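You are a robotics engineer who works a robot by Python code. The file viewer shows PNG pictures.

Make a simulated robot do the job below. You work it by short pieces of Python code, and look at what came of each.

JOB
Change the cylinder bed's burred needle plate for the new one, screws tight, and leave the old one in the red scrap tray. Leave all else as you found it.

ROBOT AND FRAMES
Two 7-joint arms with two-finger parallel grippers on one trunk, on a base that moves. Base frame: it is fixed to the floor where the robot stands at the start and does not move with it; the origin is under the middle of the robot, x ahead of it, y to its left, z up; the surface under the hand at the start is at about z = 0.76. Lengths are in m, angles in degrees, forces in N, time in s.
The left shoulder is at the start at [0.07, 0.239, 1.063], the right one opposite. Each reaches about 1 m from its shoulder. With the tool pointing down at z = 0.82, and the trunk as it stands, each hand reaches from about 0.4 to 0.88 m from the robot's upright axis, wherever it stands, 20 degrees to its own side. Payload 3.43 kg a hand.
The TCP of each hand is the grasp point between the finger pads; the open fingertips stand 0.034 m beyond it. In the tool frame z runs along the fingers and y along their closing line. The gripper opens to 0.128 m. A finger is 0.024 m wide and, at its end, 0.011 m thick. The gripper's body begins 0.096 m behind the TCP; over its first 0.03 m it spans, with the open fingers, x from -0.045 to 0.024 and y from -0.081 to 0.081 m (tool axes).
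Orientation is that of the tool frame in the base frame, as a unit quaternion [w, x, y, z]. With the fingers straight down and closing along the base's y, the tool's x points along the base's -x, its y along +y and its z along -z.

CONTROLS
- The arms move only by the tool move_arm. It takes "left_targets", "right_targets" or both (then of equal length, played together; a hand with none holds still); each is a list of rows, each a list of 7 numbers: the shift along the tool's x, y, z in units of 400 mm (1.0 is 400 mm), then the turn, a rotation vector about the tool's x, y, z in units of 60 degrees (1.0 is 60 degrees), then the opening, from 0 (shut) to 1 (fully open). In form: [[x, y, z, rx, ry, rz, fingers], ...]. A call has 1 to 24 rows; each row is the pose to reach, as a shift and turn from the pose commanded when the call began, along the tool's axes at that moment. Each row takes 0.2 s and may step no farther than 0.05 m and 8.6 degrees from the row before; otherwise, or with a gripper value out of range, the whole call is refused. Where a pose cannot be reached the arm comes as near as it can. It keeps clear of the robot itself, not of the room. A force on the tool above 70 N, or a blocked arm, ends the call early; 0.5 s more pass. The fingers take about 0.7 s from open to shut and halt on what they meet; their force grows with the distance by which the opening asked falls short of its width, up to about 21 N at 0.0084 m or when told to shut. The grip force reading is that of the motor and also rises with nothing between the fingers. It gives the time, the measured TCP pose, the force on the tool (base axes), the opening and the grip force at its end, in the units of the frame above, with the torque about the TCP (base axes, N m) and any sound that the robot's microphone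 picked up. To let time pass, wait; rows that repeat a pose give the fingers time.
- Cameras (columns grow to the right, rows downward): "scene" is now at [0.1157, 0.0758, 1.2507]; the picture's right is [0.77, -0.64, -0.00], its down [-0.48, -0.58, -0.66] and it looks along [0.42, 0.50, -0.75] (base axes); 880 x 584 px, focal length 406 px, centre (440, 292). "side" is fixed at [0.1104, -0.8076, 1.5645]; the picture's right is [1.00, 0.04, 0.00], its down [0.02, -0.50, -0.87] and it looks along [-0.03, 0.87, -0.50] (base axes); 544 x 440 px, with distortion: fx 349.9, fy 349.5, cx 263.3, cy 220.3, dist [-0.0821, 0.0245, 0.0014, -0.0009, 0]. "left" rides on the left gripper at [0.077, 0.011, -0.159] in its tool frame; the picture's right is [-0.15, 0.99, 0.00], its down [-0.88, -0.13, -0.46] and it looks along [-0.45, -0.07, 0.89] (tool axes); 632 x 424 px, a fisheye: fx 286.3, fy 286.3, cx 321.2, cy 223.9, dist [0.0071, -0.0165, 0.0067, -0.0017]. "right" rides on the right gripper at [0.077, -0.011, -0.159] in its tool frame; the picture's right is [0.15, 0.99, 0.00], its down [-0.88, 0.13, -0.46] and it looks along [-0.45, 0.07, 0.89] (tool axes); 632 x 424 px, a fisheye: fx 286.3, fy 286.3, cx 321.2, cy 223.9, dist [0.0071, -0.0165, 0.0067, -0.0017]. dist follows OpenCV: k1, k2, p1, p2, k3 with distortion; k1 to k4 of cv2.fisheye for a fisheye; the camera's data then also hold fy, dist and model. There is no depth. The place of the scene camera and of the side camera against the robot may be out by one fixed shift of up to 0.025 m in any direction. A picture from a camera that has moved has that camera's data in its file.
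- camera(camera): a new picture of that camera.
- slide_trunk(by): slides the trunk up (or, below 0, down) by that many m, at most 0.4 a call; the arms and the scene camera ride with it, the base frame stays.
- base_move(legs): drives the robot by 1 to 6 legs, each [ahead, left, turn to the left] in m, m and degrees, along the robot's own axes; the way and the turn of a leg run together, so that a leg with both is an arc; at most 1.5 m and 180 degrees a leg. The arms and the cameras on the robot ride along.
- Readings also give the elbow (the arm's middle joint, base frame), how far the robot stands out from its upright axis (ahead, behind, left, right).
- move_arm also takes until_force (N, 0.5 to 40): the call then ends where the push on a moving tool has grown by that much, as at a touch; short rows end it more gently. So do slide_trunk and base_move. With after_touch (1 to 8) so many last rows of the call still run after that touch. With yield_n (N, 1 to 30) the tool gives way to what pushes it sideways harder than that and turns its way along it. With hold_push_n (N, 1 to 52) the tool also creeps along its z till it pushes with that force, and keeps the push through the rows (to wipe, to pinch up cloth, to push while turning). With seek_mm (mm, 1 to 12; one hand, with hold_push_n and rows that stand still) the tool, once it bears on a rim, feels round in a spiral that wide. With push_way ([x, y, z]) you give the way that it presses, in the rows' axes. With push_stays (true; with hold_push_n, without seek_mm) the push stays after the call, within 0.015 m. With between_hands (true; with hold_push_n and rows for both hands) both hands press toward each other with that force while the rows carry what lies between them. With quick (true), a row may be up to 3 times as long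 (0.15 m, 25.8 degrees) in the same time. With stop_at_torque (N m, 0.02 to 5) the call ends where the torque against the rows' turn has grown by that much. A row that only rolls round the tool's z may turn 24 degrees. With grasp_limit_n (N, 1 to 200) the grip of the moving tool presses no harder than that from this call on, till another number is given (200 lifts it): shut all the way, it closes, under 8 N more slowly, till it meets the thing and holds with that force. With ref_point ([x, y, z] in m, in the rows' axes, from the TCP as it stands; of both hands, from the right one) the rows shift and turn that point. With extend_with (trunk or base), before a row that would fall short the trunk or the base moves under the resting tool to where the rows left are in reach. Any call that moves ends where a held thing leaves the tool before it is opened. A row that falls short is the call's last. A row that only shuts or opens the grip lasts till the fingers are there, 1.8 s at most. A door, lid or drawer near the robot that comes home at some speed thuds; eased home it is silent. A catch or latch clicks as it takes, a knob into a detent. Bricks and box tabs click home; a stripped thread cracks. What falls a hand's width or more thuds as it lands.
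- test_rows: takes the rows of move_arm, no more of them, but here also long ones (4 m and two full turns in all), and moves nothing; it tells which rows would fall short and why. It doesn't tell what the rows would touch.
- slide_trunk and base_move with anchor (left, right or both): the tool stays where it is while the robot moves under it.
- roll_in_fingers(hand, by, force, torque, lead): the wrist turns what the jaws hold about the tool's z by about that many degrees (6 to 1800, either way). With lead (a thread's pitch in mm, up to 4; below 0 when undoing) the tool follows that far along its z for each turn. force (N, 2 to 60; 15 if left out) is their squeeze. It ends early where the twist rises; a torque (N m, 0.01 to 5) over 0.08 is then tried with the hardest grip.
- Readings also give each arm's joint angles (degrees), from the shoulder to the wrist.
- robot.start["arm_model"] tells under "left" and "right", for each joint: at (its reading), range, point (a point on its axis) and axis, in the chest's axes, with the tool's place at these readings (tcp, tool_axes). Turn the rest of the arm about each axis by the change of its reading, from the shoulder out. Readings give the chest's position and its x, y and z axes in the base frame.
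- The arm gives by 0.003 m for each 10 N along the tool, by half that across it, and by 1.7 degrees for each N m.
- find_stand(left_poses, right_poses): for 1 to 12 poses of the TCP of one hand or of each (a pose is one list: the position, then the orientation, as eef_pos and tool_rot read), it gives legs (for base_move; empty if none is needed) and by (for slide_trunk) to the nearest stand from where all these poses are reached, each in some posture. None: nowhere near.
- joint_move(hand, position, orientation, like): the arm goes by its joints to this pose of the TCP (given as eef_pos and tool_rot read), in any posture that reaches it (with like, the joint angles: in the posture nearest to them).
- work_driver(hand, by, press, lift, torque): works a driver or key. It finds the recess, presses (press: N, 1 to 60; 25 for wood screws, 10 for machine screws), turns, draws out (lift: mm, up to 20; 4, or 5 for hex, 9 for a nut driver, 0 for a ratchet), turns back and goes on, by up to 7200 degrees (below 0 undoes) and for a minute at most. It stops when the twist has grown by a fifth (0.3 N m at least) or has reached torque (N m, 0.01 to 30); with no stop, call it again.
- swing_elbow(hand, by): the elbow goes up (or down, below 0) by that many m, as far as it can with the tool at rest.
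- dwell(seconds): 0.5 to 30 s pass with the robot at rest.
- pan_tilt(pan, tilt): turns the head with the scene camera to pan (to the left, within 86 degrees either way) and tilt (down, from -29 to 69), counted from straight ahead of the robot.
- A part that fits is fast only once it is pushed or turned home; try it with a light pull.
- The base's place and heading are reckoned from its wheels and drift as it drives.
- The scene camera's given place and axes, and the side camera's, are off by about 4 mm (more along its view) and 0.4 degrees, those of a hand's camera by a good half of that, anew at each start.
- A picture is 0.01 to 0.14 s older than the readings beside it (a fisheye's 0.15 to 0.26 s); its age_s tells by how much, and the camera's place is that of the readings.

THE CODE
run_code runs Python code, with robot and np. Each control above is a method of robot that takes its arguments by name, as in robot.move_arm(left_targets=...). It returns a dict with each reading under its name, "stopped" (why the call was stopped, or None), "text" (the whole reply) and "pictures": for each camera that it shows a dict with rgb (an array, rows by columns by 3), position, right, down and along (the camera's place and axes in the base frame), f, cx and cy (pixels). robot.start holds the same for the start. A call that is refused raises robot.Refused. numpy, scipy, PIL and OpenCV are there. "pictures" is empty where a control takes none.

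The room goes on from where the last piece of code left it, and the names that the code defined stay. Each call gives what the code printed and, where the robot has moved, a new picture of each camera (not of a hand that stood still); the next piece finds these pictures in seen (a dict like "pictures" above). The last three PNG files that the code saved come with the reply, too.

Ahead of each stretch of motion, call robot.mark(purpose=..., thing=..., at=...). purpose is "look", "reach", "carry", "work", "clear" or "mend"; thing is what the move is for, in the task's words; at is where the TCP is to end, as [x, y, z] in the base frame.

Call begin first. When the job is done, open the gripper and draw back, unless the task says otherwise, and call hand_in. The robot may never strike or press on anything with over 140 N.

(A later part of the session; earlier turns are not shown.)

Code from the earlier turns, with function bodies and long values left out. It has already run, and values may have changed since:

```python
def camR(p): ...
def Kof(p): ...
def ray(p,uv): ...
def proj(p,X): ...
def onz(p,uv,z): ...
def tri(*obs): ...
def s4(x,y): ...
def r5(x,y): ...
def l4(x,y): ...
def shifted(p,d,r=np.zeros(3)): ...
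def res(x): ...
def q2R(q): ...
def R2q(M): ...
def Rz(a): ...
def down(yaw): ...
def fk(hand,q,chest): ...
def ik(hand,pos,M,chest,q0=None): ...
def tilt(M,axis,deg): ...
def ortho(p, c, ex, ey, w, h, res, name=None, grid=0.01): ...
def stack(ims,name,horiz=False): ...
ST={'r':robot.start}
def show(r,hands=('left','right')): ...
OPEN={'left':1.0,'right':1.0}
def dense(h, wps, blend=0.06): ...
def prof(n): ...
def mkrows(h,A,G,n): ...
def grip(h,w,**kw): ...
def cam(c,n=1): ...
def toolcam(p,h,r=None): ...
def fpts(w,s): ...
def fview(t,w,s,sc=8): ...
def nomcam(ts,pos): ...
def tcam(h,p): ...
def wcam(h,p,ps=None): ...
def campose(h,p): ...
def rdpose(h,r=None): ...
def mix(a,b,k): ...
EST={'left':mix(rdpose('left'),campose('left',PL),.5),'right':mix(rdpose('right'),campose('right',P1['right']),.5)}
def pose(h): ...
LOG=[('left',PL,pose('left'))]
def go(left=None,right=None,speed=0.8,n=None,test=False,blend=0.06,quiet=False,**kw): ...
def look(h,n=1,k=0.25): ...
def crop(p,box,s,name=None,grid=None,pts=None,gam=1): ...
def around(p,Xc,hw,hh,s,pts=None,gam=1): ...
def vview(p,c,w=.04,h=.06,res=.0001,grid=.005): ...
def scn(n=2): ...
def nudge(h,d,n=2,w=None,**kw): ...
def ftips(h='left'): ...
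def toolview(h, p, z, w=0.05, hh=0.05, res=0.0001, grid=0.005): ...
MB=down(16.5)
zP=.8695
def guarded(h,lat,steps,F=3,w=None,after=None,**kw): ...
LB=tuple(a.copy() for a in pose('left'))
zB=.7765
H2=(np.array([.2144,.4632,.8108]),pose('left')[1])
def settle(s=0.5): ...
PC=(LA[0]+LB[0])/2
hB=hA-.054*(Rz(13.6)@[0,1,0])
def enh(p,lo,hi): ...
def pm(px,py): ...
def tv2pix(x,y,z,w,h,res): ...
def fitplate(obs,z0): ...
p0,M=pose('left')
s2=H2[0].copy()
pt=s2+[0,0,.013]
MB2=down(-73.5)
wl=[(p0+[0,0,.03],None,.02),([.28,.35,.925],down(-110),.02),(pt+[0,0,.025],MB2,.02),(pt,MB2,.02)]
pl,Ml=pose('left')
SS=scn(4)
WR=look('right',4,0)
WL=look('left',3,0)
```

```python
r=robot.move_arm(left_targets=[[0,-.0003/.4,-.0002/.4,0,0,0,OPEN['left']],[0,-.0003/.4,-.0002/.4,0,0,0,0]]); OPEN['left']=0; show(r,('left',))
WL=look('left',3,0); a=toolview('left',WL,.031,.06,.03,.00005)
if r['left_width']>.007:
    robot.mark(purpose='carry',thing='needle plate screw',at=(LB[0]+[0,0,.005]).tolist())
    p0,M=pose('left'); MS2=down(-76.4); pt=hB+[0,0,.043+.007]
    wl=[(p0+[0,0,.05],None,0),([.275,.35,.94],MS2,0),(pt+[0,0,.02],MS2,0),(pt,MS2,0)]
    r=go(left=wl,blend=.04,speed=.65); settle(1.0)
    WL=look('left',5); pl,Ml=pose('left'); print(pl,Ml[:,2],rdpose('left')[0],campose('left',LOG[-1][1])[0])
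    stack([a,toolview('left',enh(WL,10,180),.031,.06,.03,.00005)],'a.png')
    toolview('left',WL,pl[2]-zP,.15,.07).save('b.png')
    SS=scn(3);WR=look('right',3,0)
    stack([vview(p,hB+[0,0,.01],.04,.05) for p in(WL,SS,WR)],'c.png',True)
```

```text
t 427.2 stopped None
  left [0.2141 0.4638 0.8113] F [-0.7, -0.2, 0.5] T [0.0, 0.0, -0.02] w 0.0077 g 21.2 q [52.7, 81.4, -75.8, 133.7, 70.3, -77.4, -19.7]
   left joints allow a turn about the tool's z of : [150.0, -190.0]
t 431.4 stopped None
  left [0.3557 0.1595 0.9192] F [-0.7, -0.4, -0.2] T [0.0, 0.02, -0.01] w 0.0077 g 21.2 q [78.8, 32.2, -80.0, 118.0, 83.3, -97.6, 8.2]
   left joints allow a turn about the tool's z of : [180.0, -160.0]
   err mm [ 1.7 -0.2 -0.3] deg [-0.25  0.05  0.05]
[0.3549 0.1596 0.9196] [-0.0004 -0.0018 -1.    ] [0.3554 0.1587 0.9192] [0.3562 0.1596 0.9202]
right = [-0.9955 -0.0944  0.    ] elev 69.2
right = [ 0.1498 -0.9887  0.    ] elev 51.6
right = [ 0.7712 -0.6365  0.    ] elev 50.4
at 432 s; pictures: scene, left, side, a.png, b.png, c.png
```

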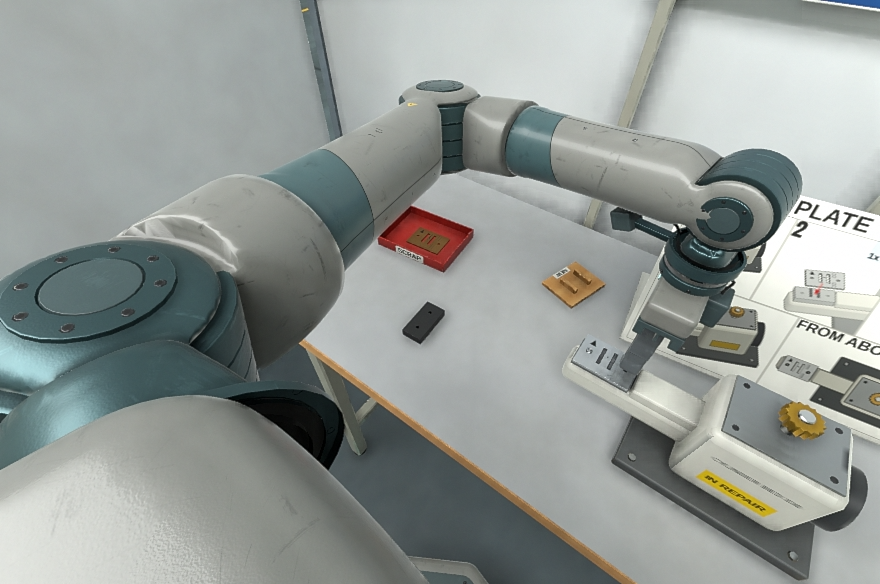

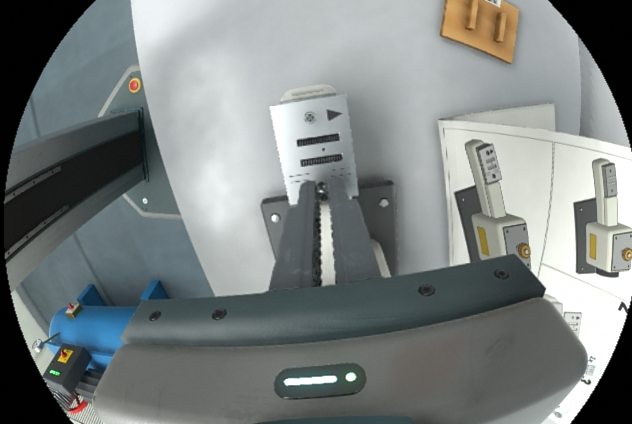

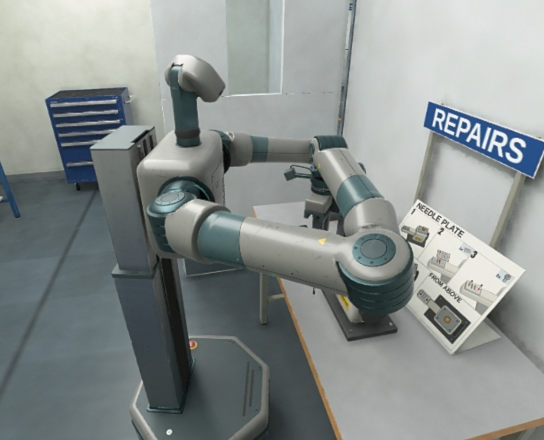

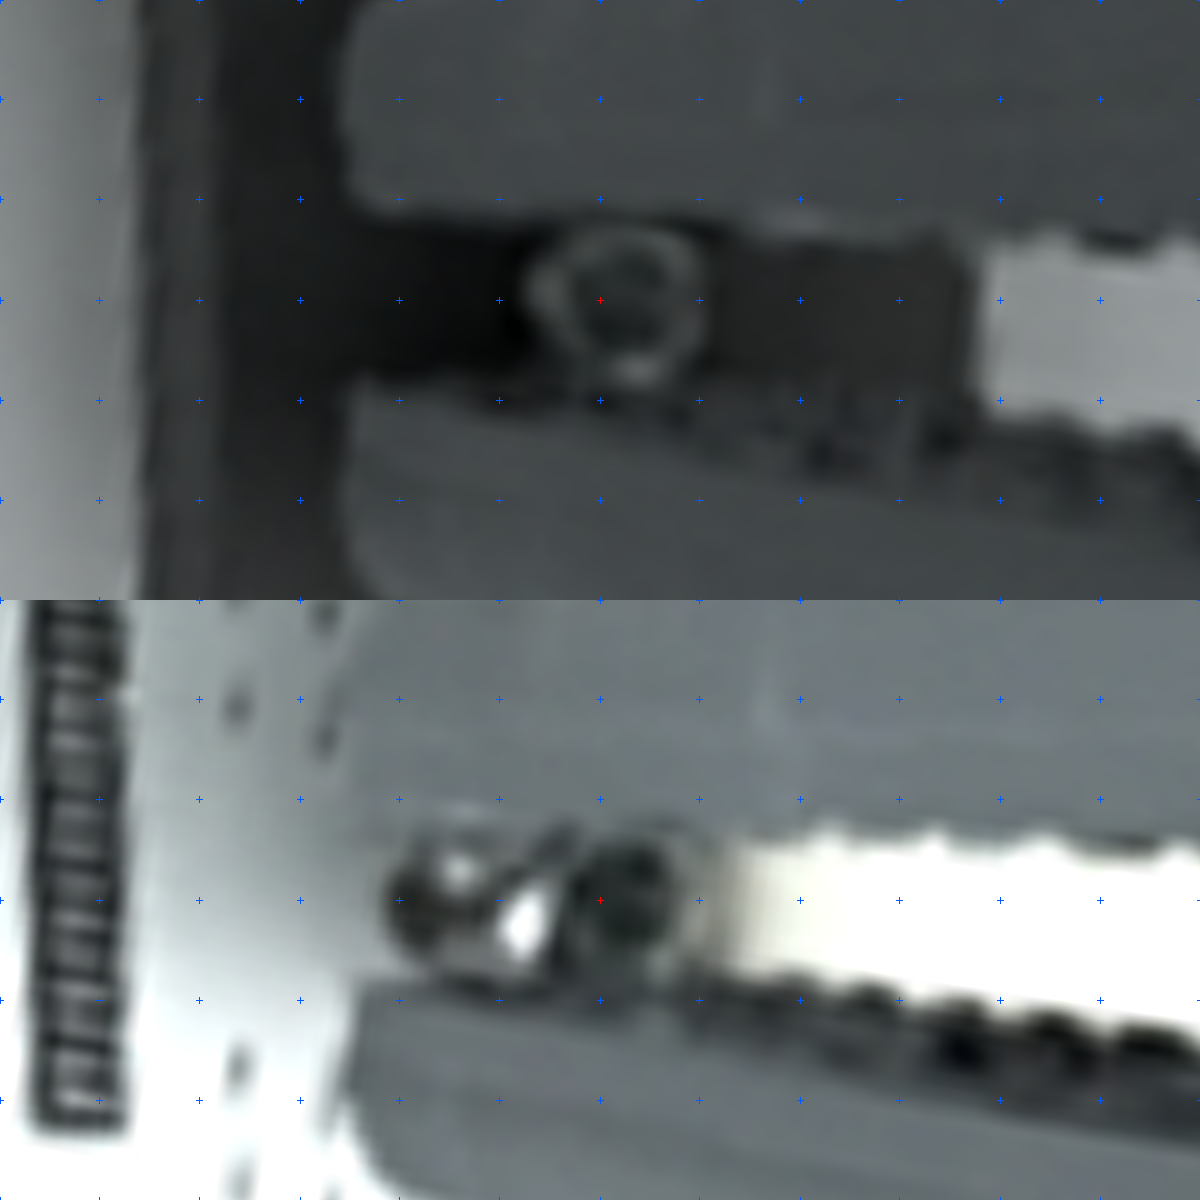

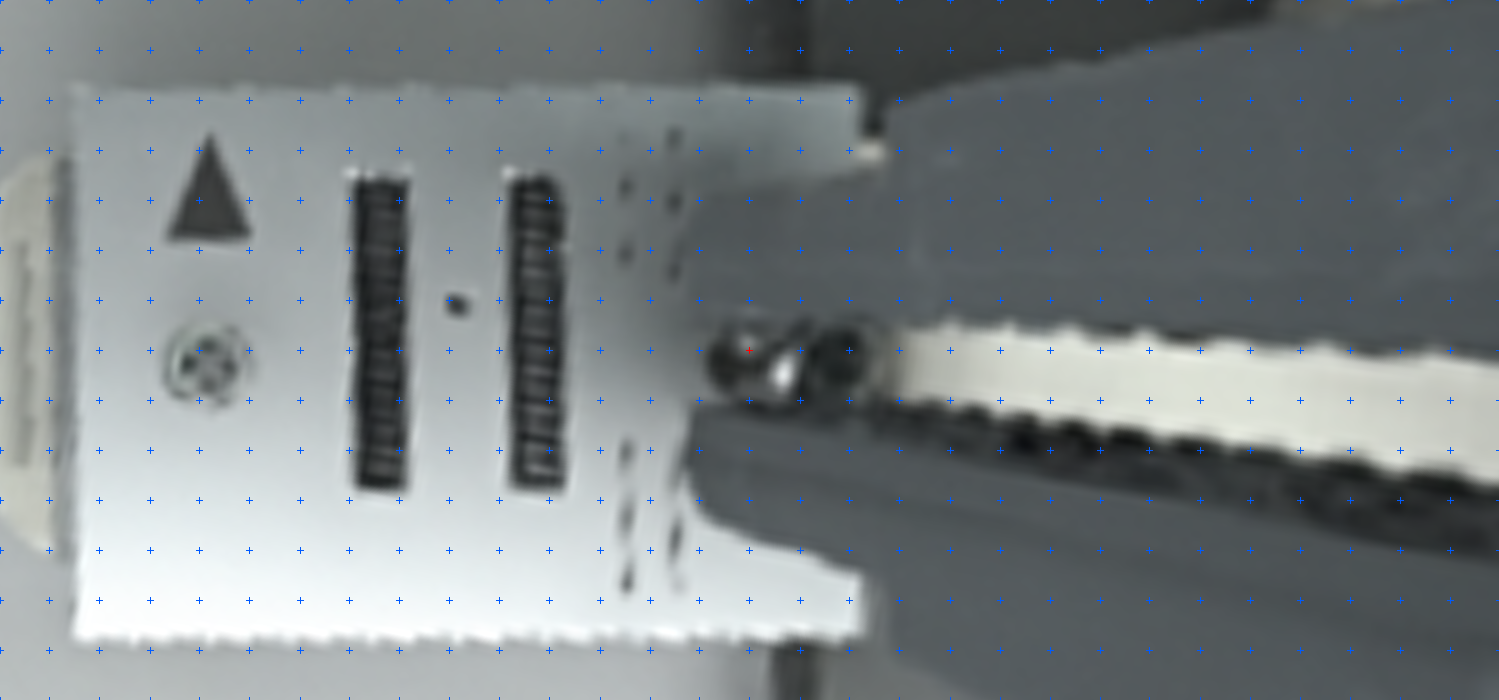

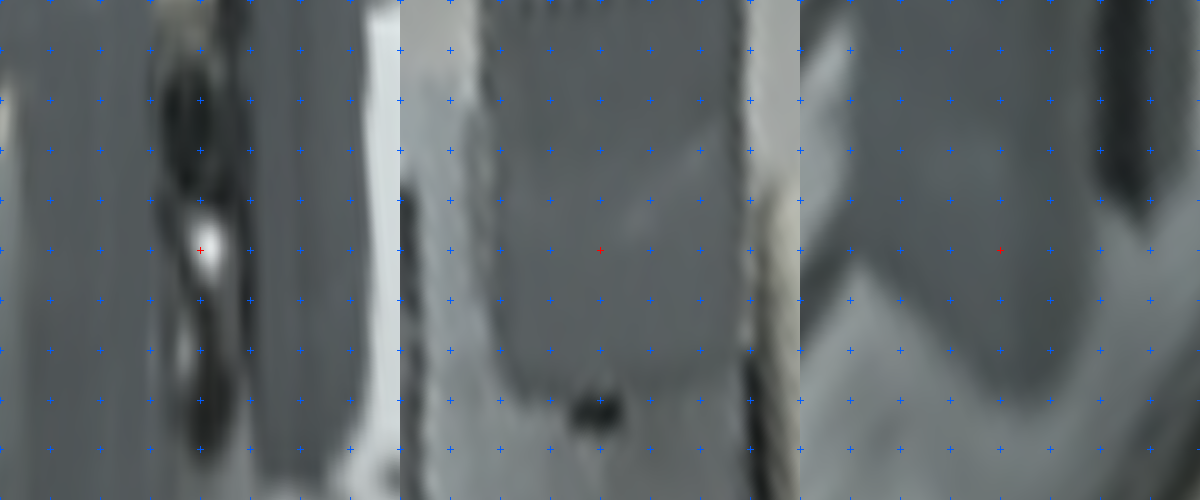

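```python
r=nudge('left',Ml@[.0021,-.0012,.0045],n=3); settle(.7)
WL=look('left',5,0); pl,Ml=pose('left'); print(pl,rdpose('left')[0],campose('left',LOG[-1][1])[0])
toolview('left',WL,pl[2]-zP,.15,.07).save('b.png')
SS=scn(3);WR=look('right',3,0)
stack([vview(p,hB+[0,0,.01],.04,.05) for p in(WL,SS,WR)],'c.png',True)
```

```text
t 434.0 stopped None
  left [0.3544 0.1624 0.917 ] F [0.6, 0.9, -0.5] T [0.0, 0.01, 0.01] w 0.0077 g 21.3 q [78.4, 32.5, -80.1, 118.5, 82.9, -97.4, 8.4]
   left joints allow a turn about the tool's z of : [180.0, -160.0]
   err mm [1.1 1.  1.9] deg [-0.31  0.01  0.19]
[0.3533 0.1614 0.9151] [0.3543 0.1624 0.9169] [0.3523 0.1612 0.9167]
right = [-0.9935 -0.1136  0.    ] elev 68.3
right = [ 0.1495 -0.9888  0.    ] elev 51.6
right = [ 0.7712 -0.6365  0.    ] elev 50.4
at 435 s; pictures: scene, left, side, b.png, c.png
```

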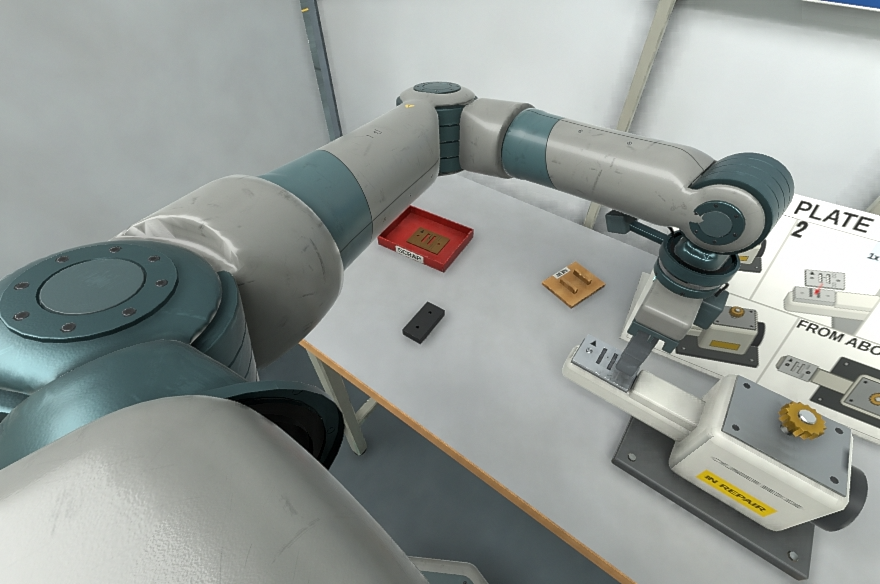

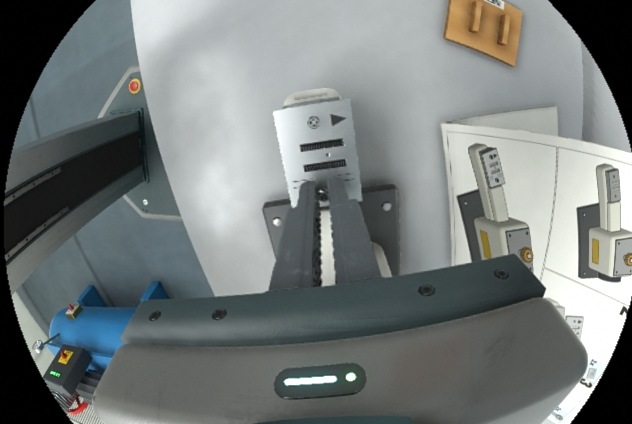

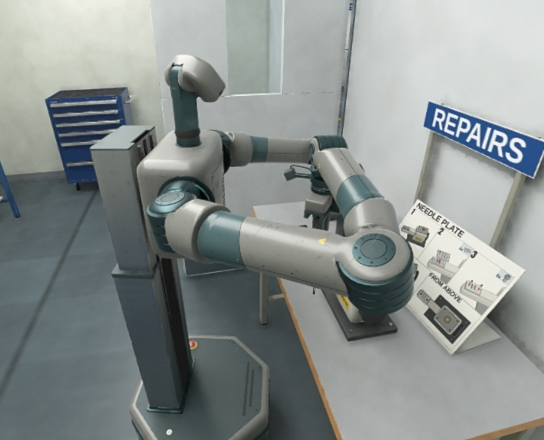

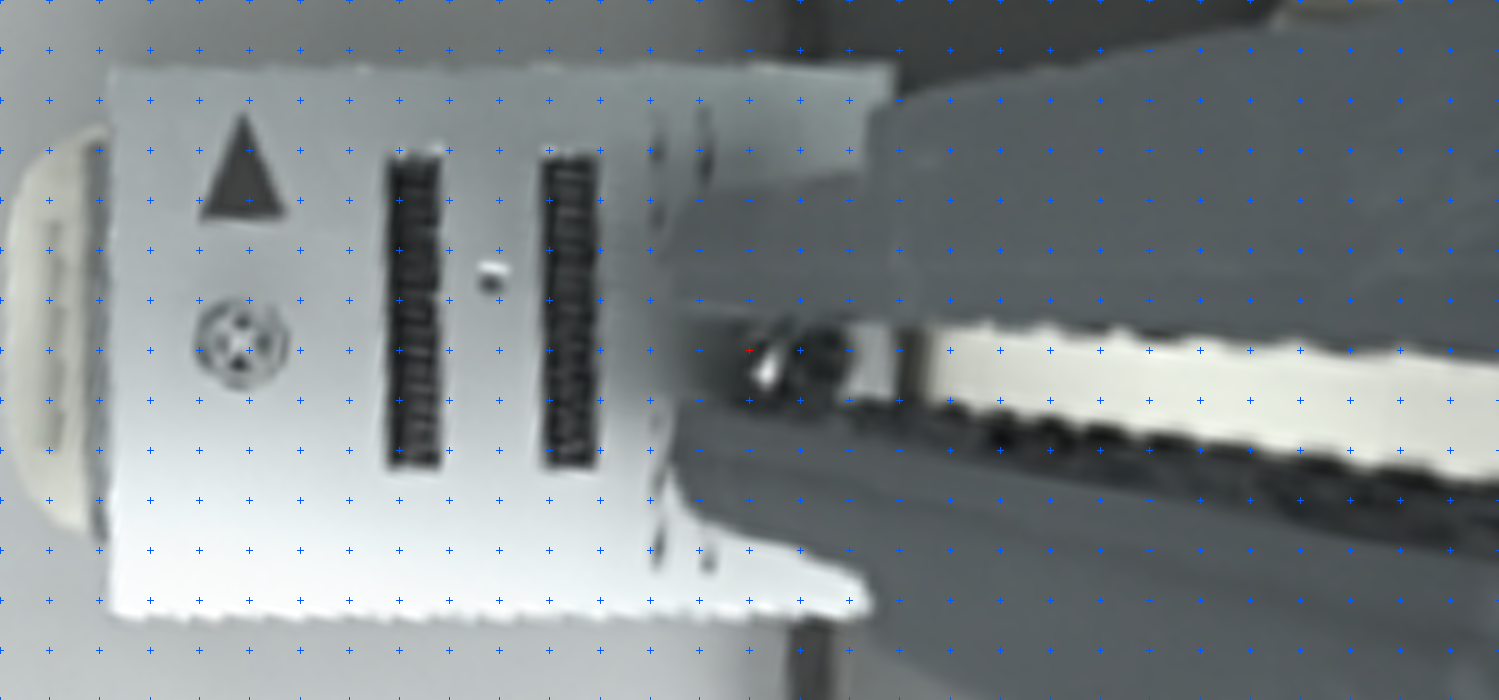

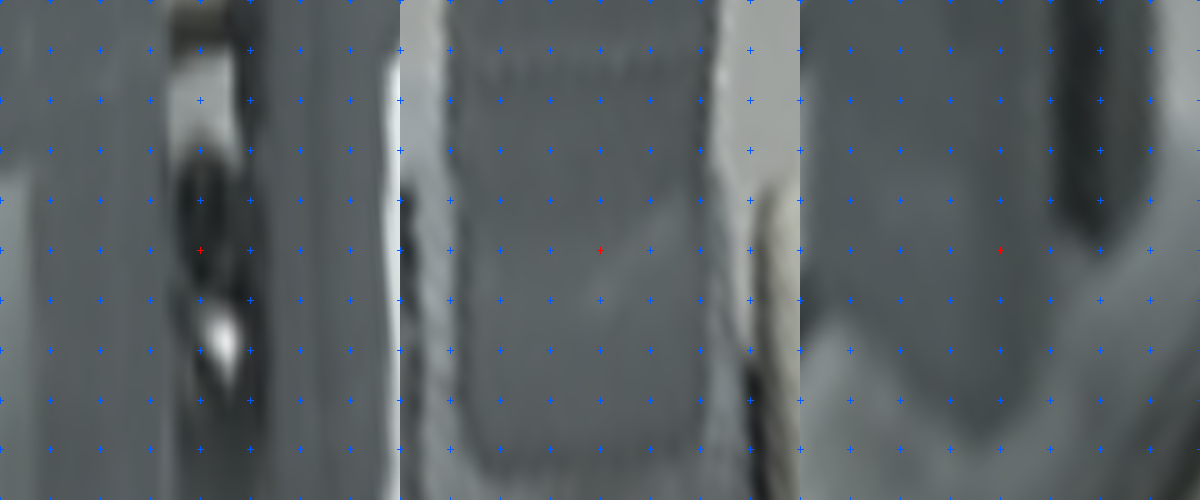

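```python
r=guarded('left',Ml@[-.001,.0008,0],[.3,.3,.5,.7,.8]+[1]*10,F=2.5); settle(.5); print(ST['r']['left_mean force'])
WL=look('left',5,0); pl,Ml=pose('left'); print(pl,rdpose('left')[0],campose('left',LOG[-1][1])[0])
toolview('left',WL,pl[2]-zP,.15,.07).save('b.png')
toolview('left',enh(WL,10,180),.031,.06,.03,.00005).save('a.png')
```

```text
t 437.1 stopped stopped in row 10 (left hand): the force on the tool changed by as much as was asked; the commanded pose now lies on the row's line, as far along as the tool got
  left [0.3532 0.1614 0.9114] F [2.1, 1.0, -0.3] T [-0.02, -0.09, 0.02] w 0.0077 g 21.0 q [77.9, 32.3, -80.4, 118.5, 82.2, -97.2, 8.5]
   left joints allow a turn about the tool's z of : [180.0, -160.0]
   stopped in row 10 (left hand) : the force on the tool changed by as much as was asked; the commanded pose now lies on the row's line, as far along as the tool got
   est [0.3543 0.1606 0.9114]
[1.45, 0.5, 0.01]
[0.3543 0.1606 0.9114] [0.3531 0.1614 0.9114] [0.3523 0.1586 0.9126]
at 438 s; pictures: scene, left, side, b.png, a.png
```

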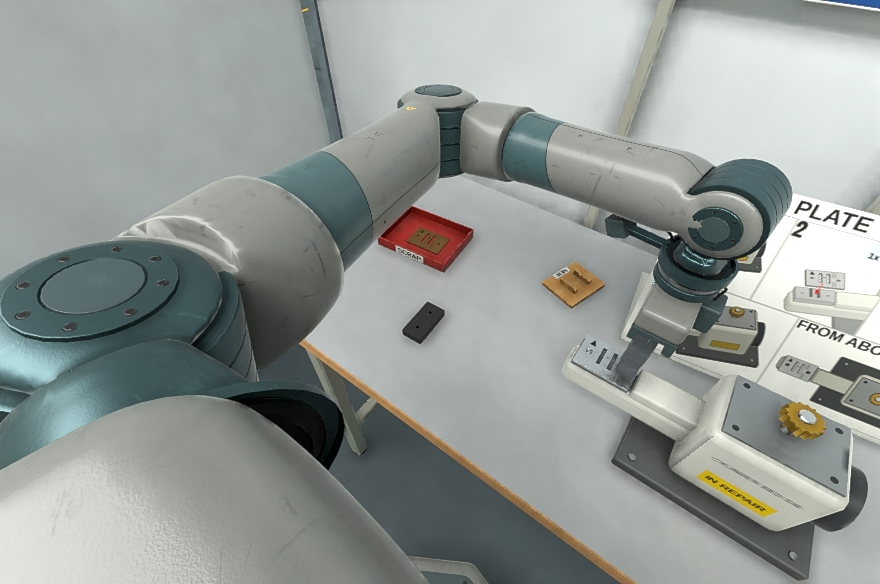

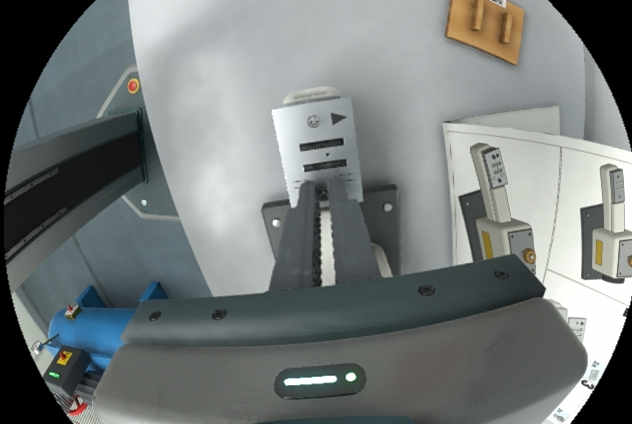

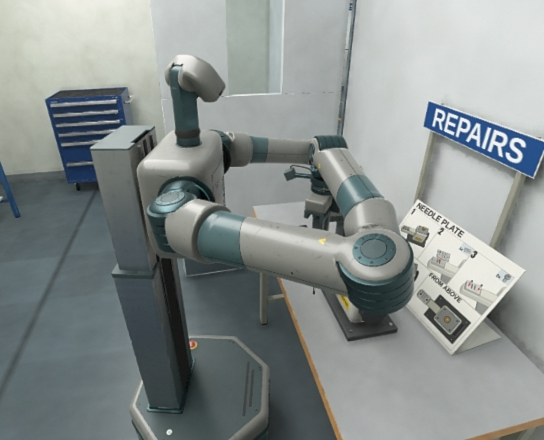

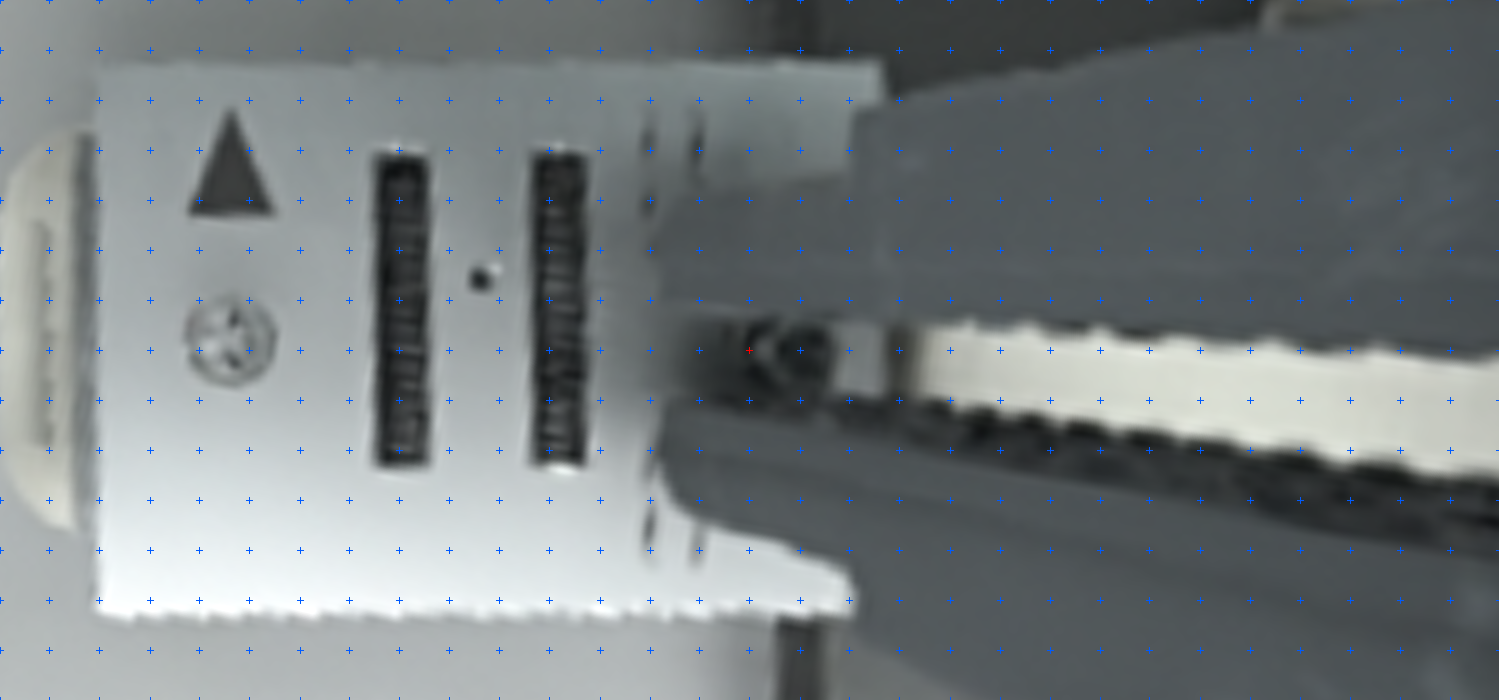

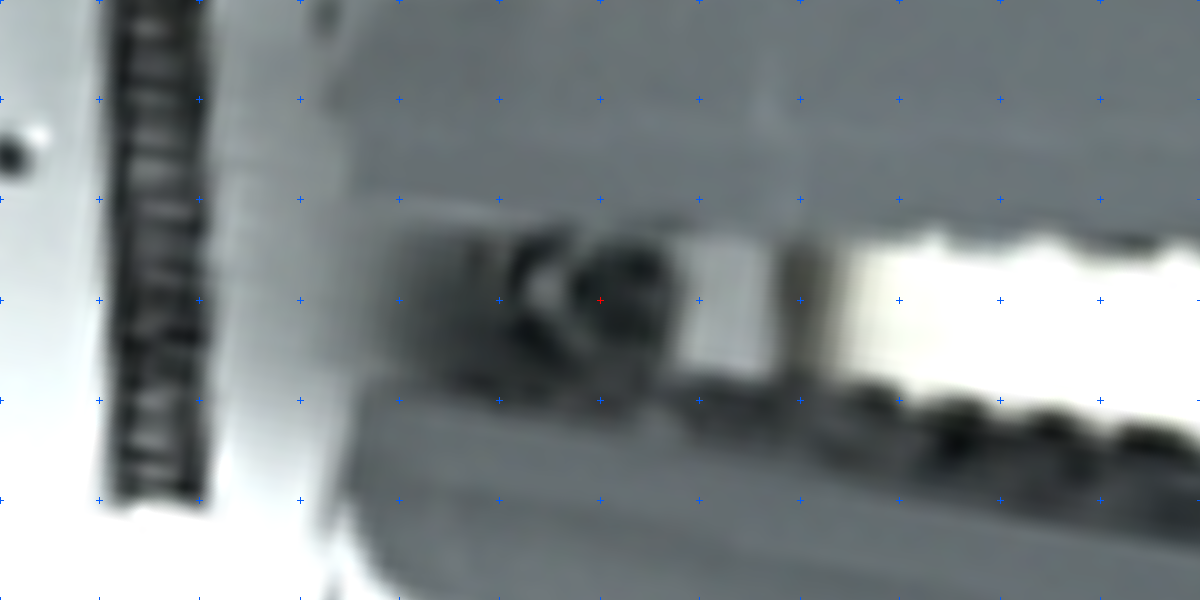

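```python
r=guarded('left',Ml@[0,.0009,0],[.05,.05,.2,.5,.7]+[.8]*7,F=3); settle(.5); print(ST['r']['left_mean force'])
WL=look('left',5,0); pl,Ml=pose('left'); print(pl,rdpose('left')[0],campose('left',LOG[-1][1])[0])
toolview('left',WL,pl[2]-zP,.15,.07).save('b.png')
toolview('left',enh(WL,10,180),.031,.06,.03,.00005).save('a.png')
```

```text
t 439.9 stopped stopped in row 9 (left hand): the force on the tool changed by as much as was asked; the commanded pose now lies on the row's line, as far along as the tool got
  left [0.3542 0.1613 0.9078] F [1.1, 0.8, -0.5] T [0.02, -0.04, 0.04] w 0.0077 g 20.6 q [77.7, 32.3, -80.5, 118.2, 82.0, -97.1, 8.2]
   left joints allow a turn about the tool's z of : [180.0, -160.0]
   stopped in row 9 (left hand) : the force on the tool changed by as much as was asked; the commanded pose now lies on the row's line, as far along as the tool got
   est [0.3552 0.1608 0.9078]
[1.63, 0.69, 0.0]
[0.3552 0.1608 0.9078] [0.3542 0.1613 0.9078] [0.3555 0.16   0.9097]
at 440 s; pictures: scene, side, b.png, a.png
```

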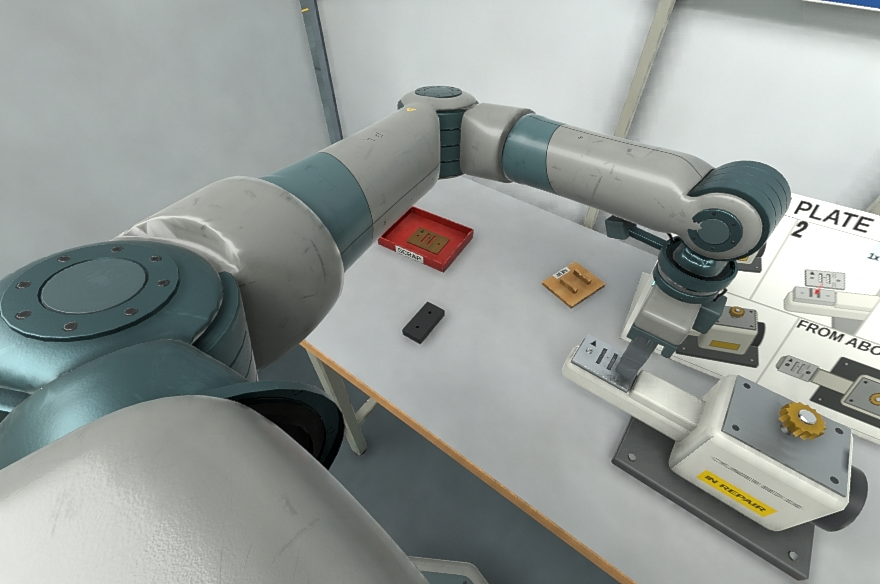

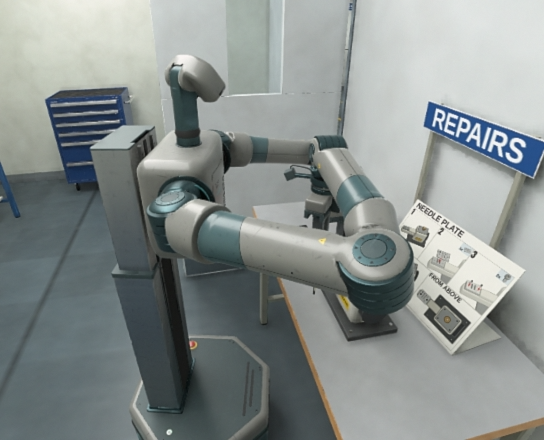

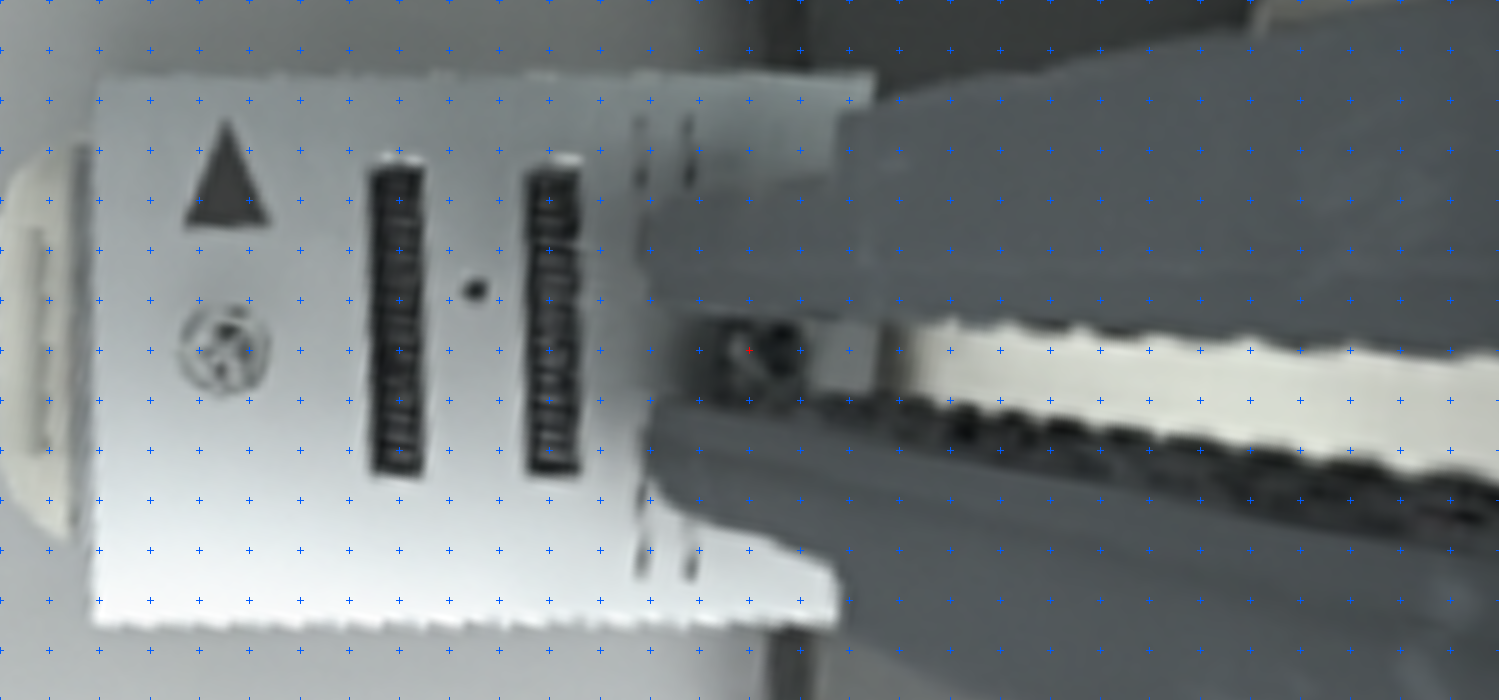

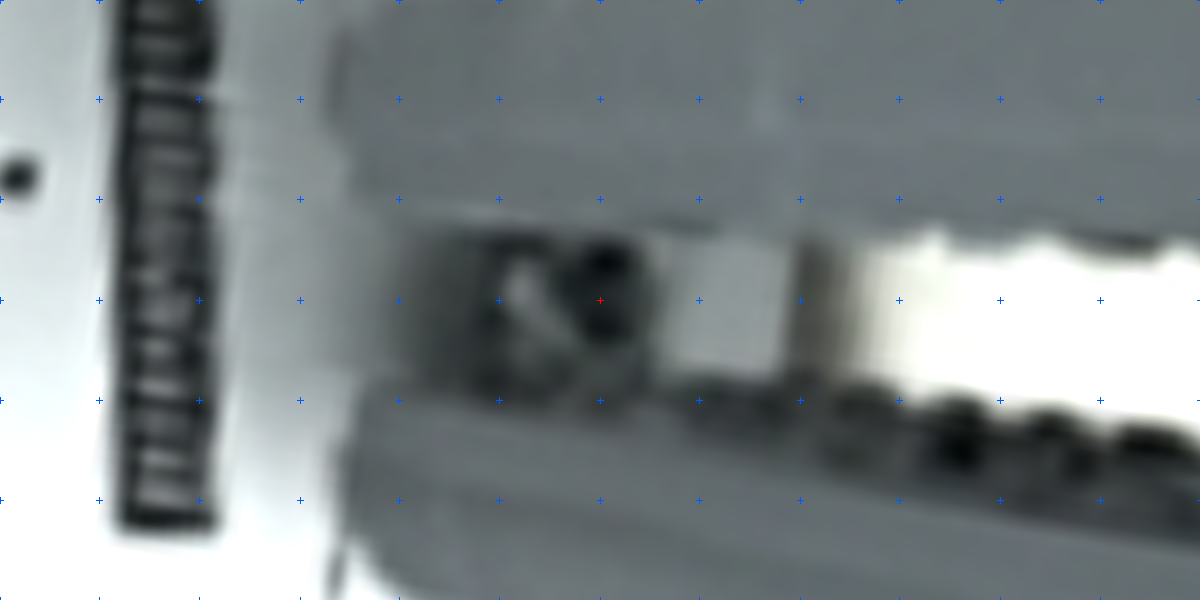

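```python
robot.mark(purpose='work',thing='needle plate screw',at=LB[0].tolist())
rows=[[-.0004/.4,.0004/.4,.0007/.4,0,0,0,0]]+[[-.0004/.4,.0004/.4,(.0007+.0008*a/360)/.4,0,0,a/60,0] for a in(8,22,38,55,72,84,90)]
r=robot.move_arm(left_targets=rows,stop_at_torque=0.12); show(r,('left',)); settle(.5); print(ST['r']['left_mean force'],ST['r']['left_wrist_torque'])
EST['left']=rdpose('left'); WL=look('left',6,.5); print(pose('left'))
toolview('left',WL,.039,.14,.12,.000125).save('a.png')
SS=scn(4);WR=look('right',6,0)
stack([around(p,hB,25,25,12) for p in(SS,WR)],'c.png',True)
```

```text
t 442.5 stopped None
  left [0.355  0.1595 0.9084] F [1.5, 0.0, 2.8] T [0.04, 0.0, -0.02] w 0.0077 g 20.9 q [80.7, 32.4, -84.5, 117.9, 83.1, -94.1, -81.6]
   left joints allow a turn about the tool's z of : [90.0, -250.0]
[1.84, 0.99, 2.83] [0.0, 0.0, 0.03]
(array([0.3545, 0.1592, 0.909 ]), array([[ 0.973 ,  0.2308, -0.0003],
       [ 0.2308, -0.973 ,  0.    ],
       [-0.0002, -0.0001, -1.    ]]))
box 601 344 scale 12
box 473 156 scale 12
at 443 s; pictures: scene, left, side, a.png, c.png
```

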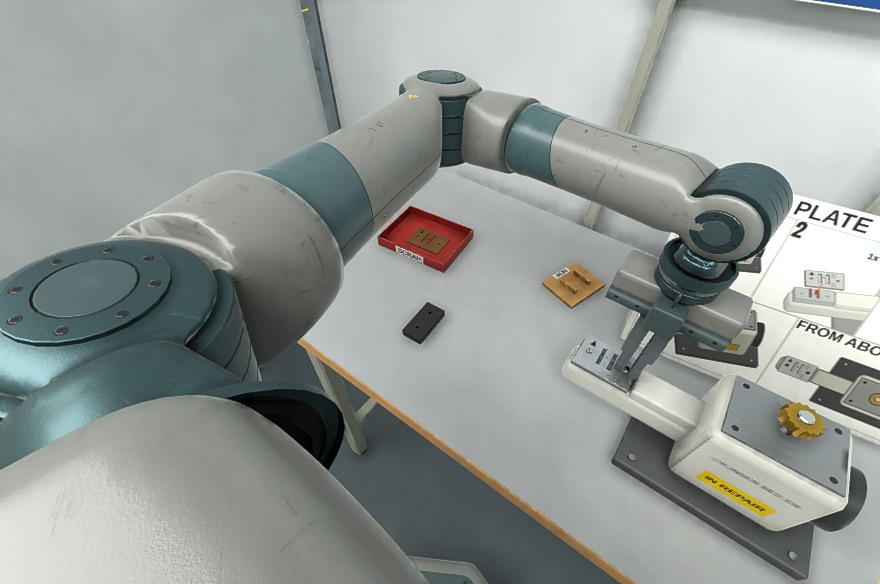

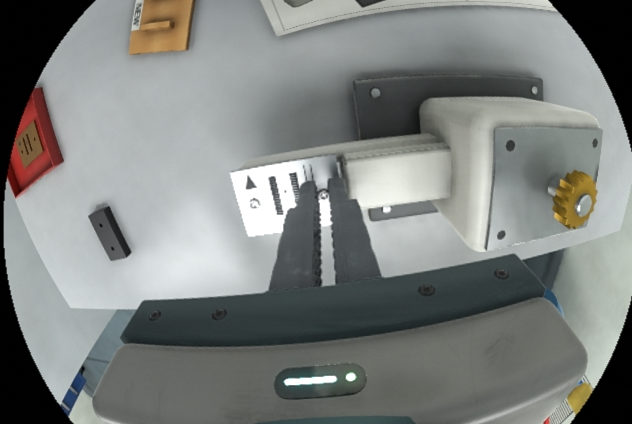

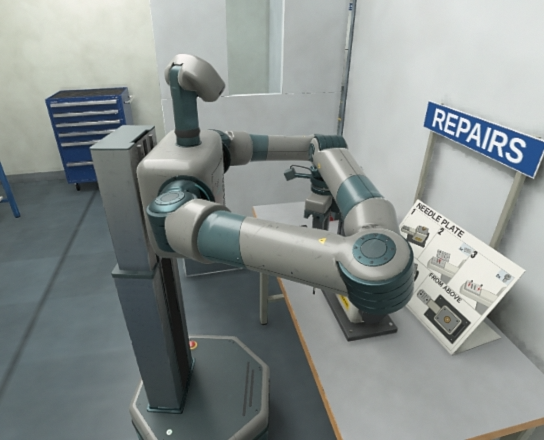

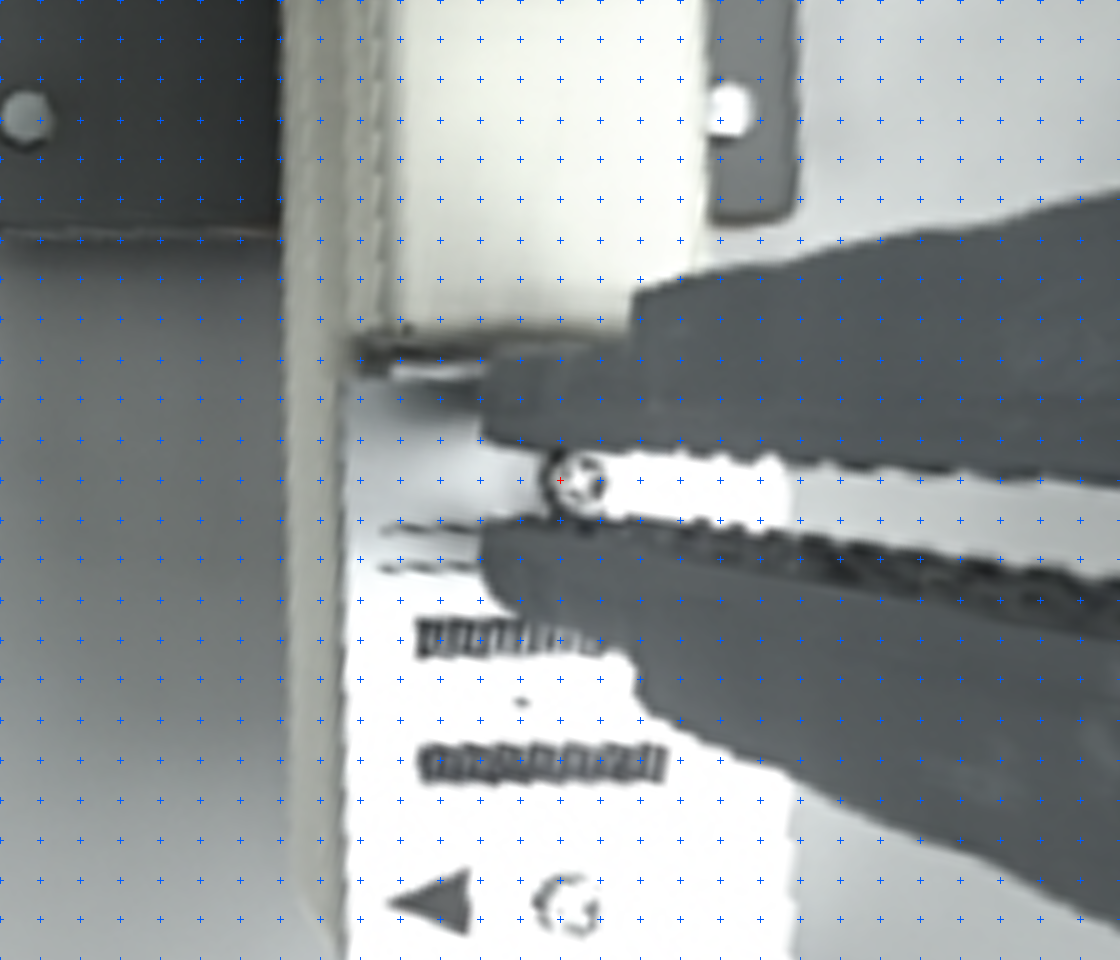

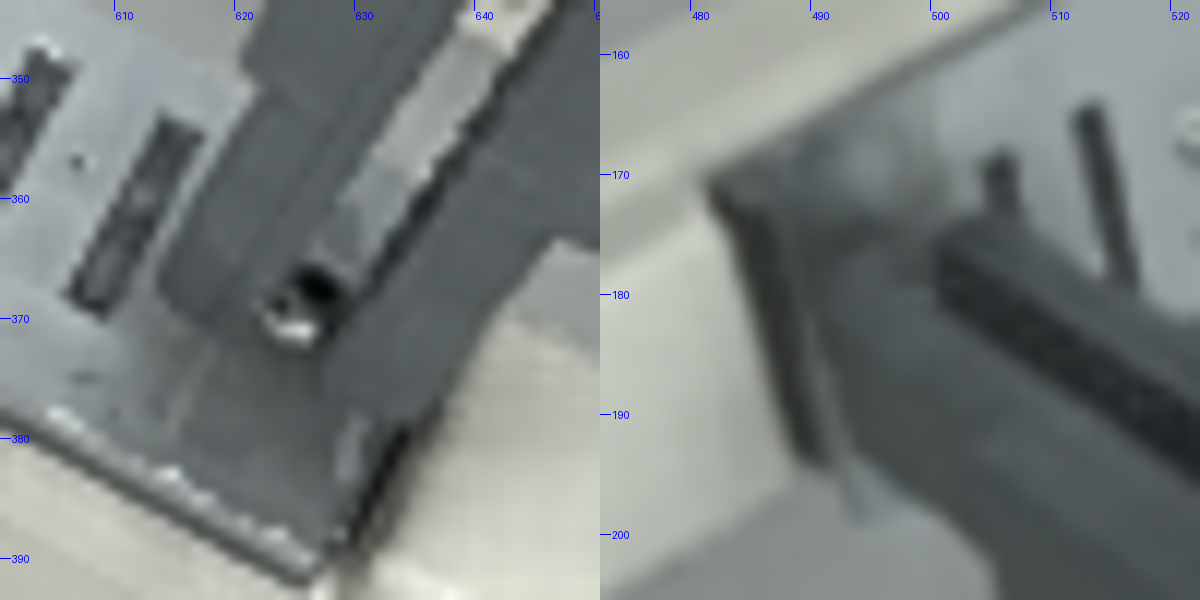

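```python
pl,Ml=pose('left')
r=nudge('left',Ml@[-.001,0,-.0003],n=2); settle(.5); print(ST['r']['left_mean force'],ST['r']['left_wrist_torque'])
a=toolview('left',WL,.039,.07,.12,.000125)
WL=look('left',6,0)
stack([a,toolview('left',WL,.039,.07,.12,.000125)],'a.png',True)
a=around(SS,hB,25,25,12); SS=scn(4)
stack([a,around(SS,hB,25,25,12)],'c.png',True)
```

```text
t 443.5 stopped None
  left [0.3549 0.1595 0.9084] F [2.9, -0.1, 2.4] T [0.02, -0.08, 0.0] w 0.0077 g 20.6 q [80.7, 32.4, -84.5, 118.0, 83.0, -94.0, -81.6]
   left joints allow a turn about the tool's z of : [90.0, -250.0]
   err mm [ 1.3  0.6 -0.9] deg [ 0.01 -0.13 -0.02]
[3.31, 0.02, 2.29] [0.02, -0.1, 0.0]
box 601 344 scale 12
box 601 344 scale 12
at 444 s; pictures: scene, side, a.png, c.png
```

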